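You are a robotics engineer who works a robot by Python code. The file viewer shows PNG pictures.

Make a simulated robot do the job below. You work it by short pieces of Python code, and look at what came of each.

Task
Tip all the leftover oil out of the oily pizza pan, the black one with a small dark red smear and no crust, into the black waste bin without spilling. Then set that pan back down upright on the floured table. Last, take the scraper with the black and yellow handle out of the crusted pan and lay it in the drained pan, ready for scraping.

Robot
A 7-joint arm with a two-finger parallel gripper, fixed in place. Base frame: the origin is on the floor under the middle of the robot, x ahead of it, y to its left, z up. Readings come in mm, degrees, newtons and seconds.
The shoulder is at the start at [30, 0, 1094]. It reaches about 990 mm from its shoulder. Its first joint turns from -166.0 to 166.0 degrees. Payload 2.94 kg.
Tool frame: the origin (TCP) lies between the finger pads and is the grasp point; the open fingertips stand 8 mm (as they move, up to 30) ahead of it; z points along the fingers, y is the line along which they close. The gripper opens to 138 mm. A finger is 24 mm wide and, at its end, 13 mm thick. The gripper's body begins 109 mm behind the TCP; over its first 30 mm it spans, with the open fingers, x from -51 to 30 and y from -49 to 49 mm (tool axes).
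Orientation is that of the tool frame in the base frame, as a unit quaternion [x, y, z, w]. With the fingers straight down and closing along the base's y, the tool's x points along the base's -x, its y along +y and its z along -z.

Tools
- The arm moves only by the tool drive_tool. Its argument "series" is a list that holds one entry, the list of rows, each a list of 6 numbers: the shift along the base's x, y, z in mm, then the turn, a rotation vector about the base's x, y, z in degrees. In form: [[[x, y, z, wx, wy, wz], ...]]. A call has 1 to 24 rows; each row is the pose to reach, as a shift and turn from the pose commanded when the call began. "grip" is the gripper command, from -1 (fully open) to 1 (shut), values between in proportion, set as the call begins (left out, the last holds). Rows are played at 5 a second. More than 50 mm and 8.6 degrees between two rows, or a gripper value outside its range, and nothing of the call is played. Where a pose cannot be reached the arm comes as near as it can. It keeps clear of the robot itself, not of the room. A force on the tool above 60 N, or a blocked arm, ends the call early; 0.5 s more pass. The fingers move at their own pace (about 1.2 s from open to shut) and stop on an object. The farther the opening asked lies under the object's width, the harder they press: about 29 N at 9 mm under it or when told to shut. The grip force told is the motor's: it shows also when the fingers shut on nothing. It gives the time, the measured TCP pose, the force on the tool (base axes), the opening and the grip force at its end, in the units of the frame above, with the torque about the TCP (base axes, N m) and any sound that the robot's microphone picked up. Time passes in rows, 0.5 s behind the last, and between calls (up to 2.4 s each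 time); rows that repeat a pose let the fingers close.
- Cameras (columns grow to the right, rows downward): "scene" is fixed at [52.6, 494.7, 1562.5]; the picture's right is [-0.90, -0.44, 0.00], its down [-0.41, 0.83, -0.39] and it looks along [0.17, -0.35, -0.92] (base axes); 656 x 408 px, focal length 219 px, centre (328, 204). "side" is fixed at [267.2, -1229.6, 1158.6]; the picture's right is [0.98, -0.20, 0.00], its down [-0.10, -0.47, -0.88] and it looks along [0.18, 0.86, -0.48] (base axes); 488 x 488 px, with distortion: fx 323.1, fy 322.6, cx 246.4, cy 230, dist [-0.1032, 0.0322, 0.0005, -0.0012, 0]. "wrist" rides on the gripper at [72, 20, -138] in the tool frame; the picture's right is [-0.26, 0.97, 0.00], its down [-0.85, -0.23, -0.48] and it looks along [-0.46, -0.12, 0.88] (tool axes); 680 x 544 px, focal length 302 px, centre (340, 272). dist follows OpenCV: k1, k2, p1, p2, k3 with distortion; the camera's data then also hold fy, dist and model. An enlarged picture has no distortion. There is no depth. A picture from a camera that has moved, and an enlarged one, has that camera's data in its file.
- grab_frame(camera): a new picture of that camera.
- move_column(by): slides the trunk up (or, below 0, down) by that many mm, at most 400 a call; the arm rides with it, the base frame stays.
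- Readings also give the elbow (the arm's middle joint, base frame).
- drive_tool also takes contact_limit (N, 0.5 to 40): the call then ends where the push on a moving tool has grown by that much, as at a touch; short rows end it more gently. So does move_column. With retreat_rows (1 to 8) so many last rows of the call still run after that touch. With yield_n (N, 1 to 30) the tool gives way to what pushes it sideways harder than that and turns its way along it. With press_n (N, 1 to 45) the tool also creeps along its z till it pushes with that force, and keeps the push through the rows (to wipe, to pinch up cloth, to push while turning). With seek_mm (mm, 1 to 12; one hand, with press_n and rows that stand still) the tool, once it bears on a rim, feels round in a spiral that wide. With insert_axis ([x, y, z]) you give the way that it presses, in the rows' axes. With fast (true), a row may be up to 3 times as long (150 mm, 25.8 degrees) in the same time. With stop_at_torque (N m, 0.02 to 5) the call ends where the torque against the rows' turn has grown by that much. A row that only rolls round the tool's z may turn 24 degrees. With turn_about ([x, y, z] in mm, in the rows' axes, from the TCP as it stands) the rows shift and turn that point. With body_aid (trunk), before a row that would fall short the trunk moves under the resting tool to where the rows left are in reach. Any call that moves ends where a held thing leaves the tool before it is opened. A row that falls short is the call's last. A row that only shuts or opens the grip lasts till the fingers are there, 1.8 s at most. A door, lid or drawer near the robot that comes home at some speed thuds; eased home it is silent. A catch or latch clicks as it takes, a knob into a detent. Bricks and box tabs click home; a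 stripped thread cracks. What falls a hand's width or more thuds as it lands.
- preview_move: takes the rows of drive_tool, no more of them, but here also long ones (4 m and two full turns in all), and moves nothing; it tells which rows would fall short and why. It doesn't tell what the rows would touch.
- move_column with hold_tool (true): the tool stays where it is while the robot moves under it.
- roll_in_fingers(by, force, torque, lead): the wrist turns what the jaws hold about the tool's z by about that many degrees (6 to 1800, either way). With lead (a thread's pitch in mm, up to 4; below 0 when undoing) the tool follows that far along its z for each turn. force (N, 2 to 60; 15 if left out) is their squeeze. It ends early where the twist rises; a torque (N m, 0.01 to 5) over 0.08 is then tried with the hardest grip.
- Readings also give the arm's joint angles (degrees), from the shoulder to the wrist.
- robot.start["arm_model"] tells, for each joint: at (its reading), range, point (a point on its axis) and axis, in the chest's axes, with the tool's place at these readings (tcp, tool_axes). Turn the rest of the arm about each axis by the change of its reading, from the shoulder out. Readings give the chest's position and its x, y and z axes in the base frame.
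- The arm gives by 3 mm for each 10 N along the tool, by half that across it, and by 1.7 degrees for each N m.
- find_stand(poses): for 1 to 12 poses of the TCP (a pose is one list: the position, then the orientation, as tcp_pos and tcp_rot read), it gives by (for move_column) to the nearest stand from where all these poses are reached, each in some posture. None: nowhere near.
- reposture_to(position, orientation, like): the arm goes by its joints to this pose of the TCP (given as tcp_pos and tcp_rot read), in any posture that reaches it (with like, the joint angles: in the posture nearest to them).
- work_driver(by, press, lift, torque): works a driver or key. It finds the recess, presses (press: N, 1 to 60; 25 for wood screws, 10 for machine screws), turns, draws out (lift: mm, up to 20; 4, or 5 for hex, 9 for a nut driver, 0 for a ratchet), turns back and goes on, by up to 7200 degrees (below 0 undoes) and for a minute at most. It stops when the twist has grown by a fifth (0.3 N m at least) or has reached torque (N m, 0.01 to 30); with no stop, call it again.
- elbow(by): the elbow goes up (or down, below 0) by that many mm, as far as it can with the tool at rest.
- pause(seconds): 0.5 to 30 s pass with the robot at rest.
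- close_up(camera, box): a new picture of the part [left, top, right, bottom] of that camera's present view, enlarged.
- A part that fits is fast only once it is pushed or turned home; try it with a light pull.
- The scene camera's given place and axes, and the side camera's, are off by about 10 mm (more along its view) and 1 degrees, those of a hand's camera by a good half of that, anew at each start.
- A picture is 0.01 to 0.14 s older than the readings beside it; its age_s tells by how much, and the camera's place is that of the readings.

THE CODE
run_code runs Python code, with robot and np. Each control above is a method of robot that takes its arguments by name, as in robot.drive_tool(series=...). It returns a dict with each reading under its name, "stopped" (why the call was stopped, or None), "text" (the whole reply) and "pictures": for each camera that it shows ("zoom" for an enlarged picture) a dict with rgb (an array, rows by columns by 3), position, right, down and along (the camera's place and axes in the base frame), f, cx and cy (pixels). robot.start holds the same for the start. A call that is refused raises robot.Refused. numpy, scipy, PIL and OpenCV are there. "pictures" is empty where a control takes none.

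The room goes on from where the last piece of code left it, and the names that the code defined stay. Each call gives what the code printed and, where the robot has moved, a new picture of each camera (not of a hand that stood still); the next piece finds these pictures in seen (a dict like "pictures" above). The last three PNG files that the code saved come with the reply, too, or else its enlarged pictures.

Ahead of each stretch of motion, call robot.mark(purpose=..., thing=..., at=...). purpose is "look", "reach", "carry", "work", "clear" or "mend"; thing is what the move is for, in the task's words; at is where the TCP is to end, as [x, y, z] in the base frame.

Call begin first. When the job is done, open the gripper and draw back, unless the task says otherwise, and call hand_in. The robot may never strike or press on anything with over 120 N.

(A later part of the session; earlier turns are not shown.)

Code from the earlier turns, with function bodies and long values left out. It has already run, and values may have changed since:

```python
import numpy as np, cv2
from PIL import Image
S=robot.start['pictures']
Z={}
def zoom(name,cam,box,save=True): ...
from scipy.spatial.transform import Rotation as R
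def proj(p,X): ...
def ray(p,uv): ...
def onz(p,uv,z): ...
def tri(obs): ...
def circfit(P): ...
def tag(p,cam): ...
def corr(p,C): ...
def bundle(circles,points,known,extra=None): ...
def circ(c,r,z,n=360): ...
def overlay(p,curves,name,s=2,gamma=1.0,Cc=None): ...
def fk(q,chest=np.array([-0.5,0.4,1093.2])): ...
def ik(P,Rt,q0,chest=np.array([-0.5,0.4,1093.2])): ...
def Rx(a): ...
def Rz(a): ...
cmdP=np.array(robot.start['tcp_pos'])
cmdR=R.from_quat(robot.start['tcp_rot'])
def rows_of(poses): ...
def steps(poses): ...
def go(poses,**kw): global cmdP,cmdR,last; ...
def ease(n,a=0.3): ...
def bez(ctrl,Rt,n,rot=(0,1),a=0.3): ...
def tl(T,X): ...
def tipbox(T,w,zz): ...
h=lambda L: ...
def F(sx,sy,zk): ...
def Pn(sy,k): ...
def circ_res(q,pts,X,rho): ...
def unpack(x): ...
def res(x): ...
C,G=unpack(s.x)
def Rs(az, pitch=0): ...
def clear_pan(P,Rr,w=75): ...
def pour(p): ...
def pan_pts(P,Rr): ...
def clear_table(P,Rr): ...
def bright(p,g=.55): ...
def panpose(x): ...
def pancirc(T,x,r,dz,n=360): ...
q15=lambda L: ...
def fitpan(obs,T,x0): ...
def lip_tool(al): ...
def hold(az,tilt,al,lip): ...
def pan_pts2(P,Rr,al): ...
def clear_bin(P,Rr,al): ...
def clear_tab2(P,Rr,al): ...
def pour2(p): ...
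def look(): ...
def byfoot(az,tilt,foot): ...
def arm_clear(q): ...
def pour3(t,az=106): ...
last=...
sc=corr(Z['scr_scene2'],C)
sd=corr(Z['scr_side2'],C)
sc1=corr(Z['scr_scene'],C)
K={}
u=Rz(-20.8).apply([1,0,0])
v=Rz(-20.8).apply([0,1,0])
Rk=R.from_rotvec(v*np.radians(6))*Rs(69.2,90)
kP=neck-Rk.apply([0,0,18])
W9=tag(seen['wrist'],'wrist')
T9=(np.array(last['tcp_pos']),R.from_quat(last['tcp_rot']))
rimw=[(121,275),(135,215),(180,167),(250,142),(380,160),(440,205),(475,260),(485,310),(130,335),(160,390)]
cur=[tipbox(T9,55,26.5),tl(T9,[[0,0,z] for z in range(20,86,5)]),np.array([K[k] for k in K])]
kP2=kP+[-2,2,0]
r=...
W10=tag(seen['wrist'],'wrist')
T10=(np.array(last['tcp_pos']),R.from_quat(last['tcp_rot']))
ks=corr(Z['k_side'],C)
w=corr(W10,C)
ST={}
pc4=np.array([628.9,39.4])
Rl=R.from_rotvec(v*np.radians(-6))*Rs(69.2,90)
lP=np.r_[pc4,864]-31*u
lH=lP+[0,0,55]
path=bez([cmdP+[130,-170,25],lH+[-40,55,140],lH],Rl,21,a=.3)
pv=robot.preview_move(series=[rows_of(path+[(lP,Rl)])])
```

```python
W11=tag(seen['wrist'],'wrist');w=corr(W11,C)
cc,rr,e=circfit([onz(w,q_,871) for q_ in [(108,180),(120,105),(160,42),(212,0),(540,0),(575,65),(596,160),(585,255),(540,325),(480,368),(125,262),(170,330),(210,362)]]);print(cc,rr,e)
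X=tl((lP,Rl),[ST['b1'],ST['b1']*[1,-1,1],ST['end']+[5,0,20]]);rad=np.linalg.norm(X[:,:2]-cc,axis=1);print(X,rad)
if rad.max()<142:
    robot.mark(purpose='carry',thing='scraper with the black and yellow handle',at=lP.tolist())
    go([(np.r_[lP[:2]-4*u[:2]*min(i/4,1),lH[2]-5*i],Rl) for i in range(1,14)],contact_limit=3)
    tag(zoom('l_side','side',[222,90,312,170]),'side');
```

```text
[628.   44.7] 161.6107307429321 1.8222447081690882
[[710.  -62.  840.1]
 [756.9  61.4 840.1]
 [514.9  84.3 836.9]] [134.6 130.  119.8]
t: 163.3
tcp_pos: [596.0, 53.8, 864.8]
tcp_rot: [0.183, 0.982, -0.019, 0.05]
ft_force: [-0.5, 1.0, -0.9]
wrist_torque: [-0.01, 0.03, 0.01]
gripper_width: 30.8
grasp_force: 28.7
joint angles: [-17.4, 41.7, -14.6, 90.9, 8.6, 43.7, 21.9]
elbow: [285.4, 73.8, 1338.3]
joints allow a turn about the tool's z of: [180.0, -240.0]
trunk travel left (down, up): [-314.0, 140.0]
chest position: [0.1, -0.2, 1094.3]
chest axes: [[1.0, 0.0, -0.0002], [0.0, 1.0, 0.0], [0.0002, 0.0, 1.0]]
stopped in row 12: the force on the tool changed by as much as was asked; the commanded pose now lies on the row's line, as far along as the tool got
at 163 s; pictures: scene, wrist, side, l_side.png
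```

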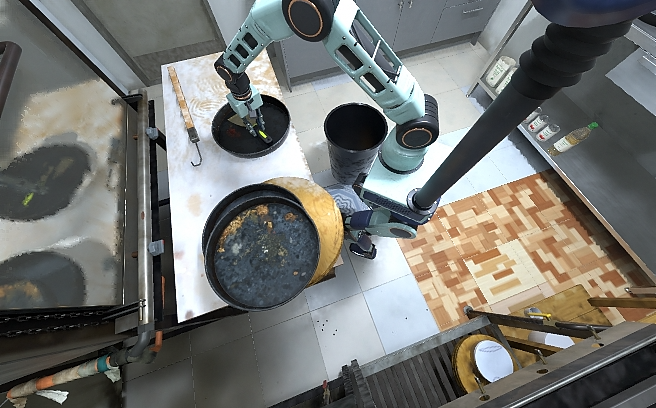

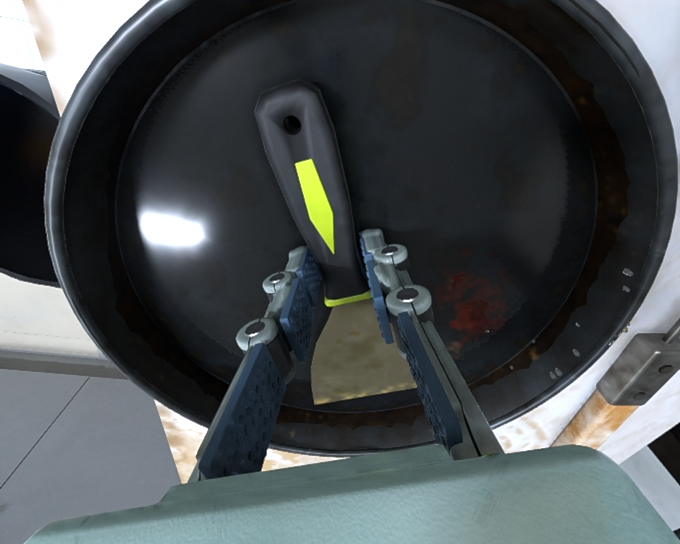

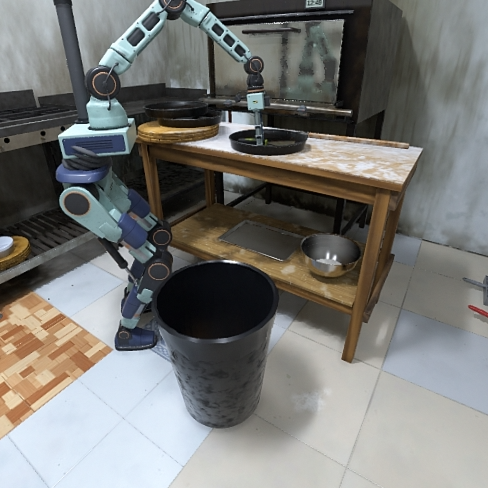

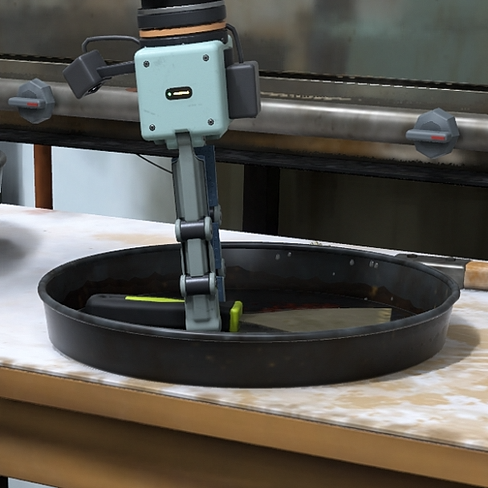

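```python
endP=cmdP+[-45,-70,220]
path=[(cmdP,cmdR)]*3+bez([cmdP+[0,0,130],endP],Rs(69.2,90),12)
print(steps(path))
robot.mark(purpose='clear',thing='scraper with the black and yellow handle',at=endP.tolist())
go(path,grip=-1)
a=zoom('e_scene','scene',[160,60,340,200],False);Image.fromarray(bright(a,.75)).save('a.png')
n1=robot.grab_frame(camera='side')['pictures']['side']['rgb'].astype(float);n2=robot.grab_frame(camera='scene')['pictures']['scene']['rgb'].astype(float)
d1=np.clip(128+2*(n1-S['side']['rgb']),0,255).astype(np.uint8);d2=np.clip(128+2*(n2-S['scene']['rgb']),0,255).astype(np.uint8)
Image.fromarray(np.hstack([cv2.resize(d1,(732,732)),cv2.resize(d2[30:340,130:440],(732,732))])).save('b.png')
Image.fromarray(np.hstack([zoom('t','side',[230,300,380,450],False)['rgb'],zoom('t','side',[222,100,312,180],False)['rgb']])).save('c.png')
```

```text
(np.float64(25.68468064347266), np.float64(0.6541284873924706))
t: 167.6
tcp_pos: [551.1, -16.4, 1086.4]
tcp_rot: [0.178, 0.984, 0.003, 0.003]
ft_force: [0.5, 0.2, 0.4]
wrist_torque: [0.01, -0.03, 0.01]
gripper_width: 137.8
grasp_force: 0.1
joint angles: [-9.8, 23.6, -16.3, 81.4, 6.9, 75.6, 13.6]
elbow: [202.0, 18.2, 1412.7]
joints allow a turn about the tool's z of: [190.0, -200.0]
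trunk travel left (down, up): [-314.0, 140.0]
chest position: [0.0, -0.2, 1094.3]
chest axes: [[1.0, 0.0, 0.0], [0.0, 1.0, 0.0], [0.0, 0.0, 1.0]]
at 168 s; pictures: scene, wrist, side, a.png, b.png, c.png
```

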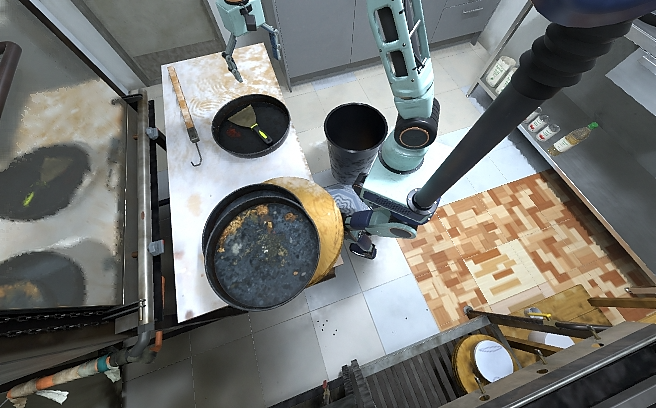

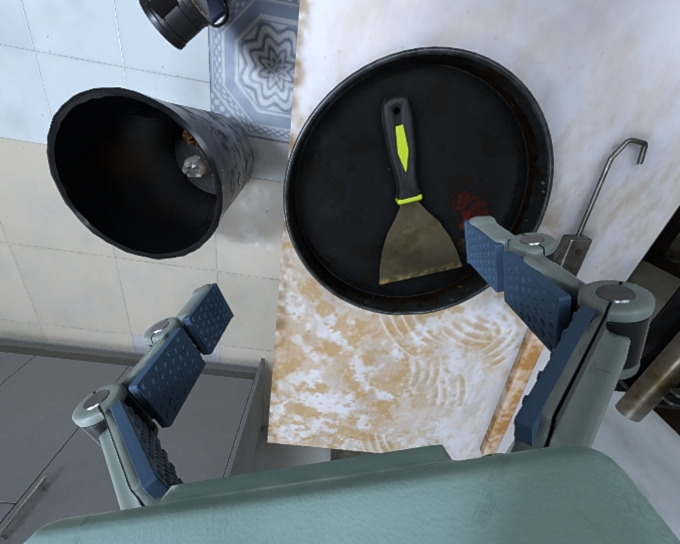

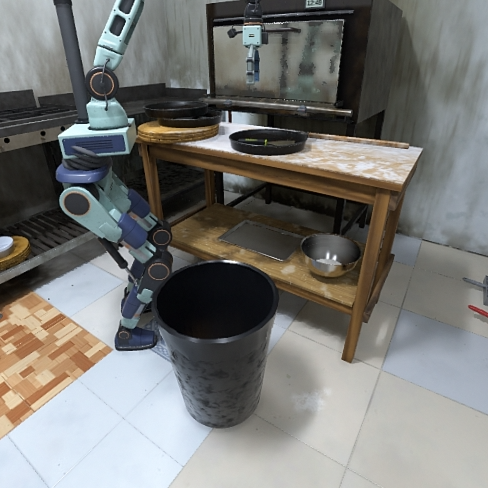

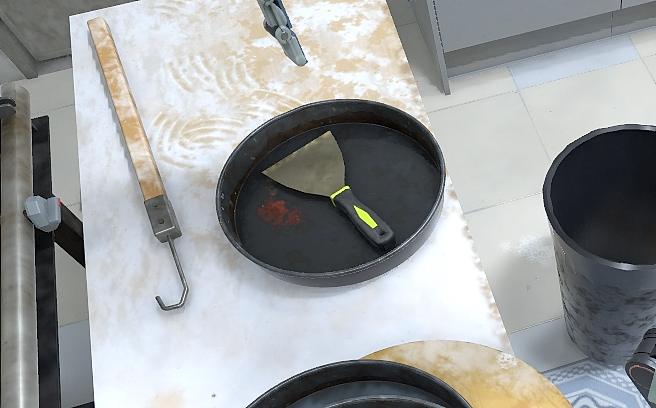

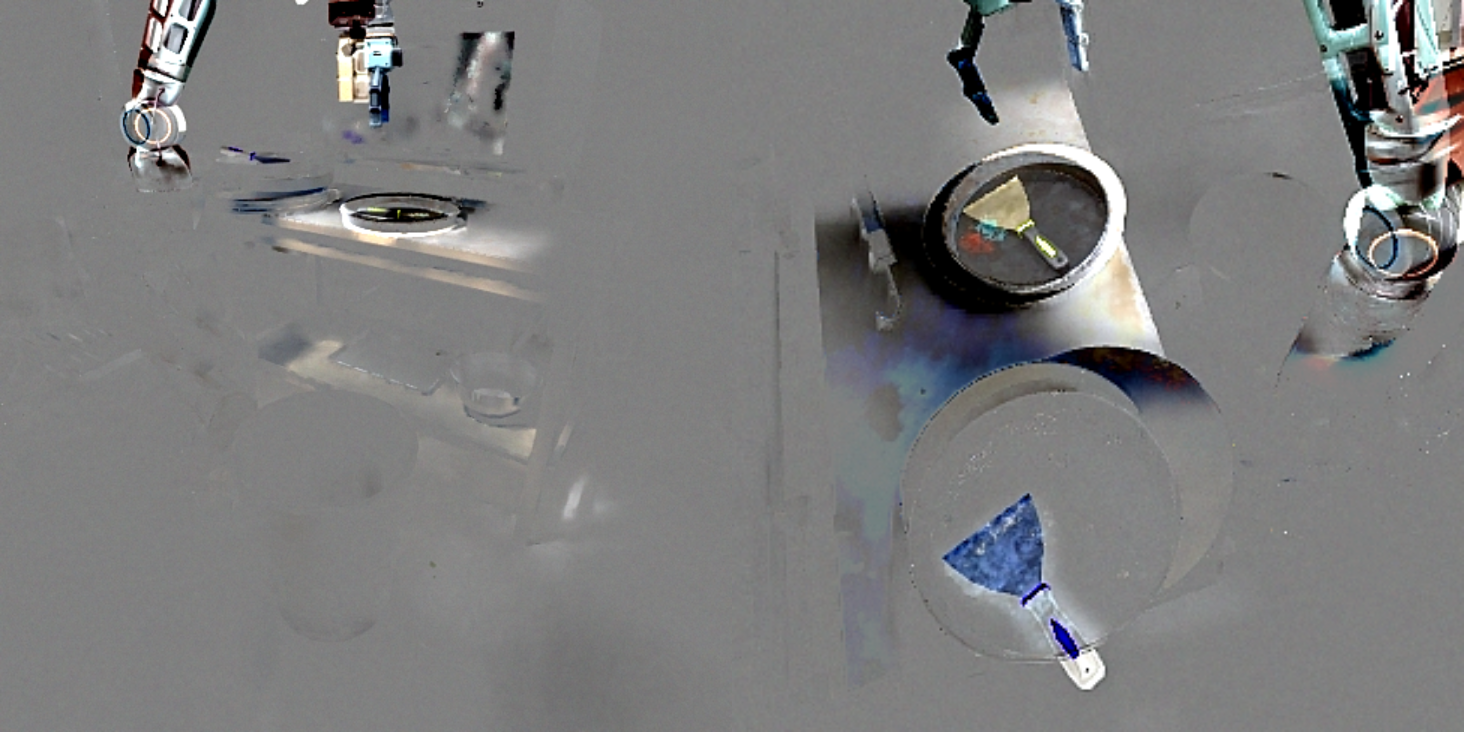

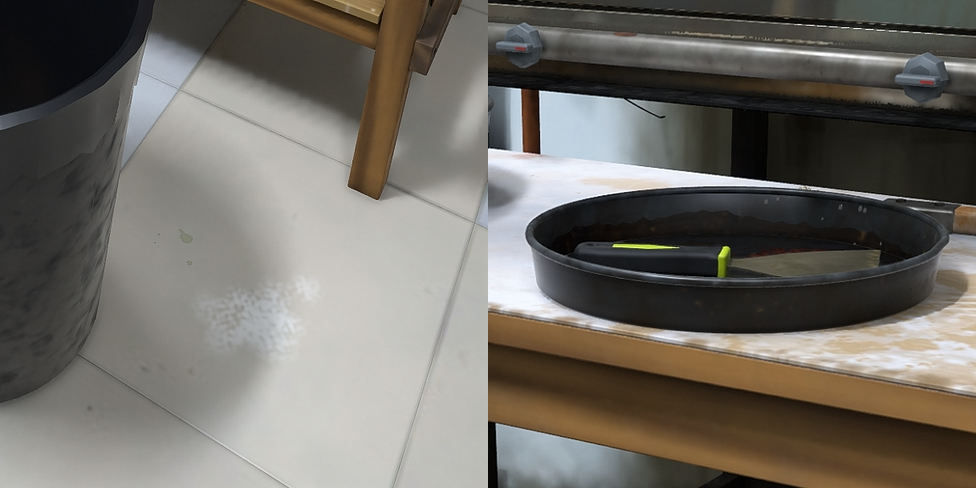

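Request:
hand_in()

```text
Handed in.
```

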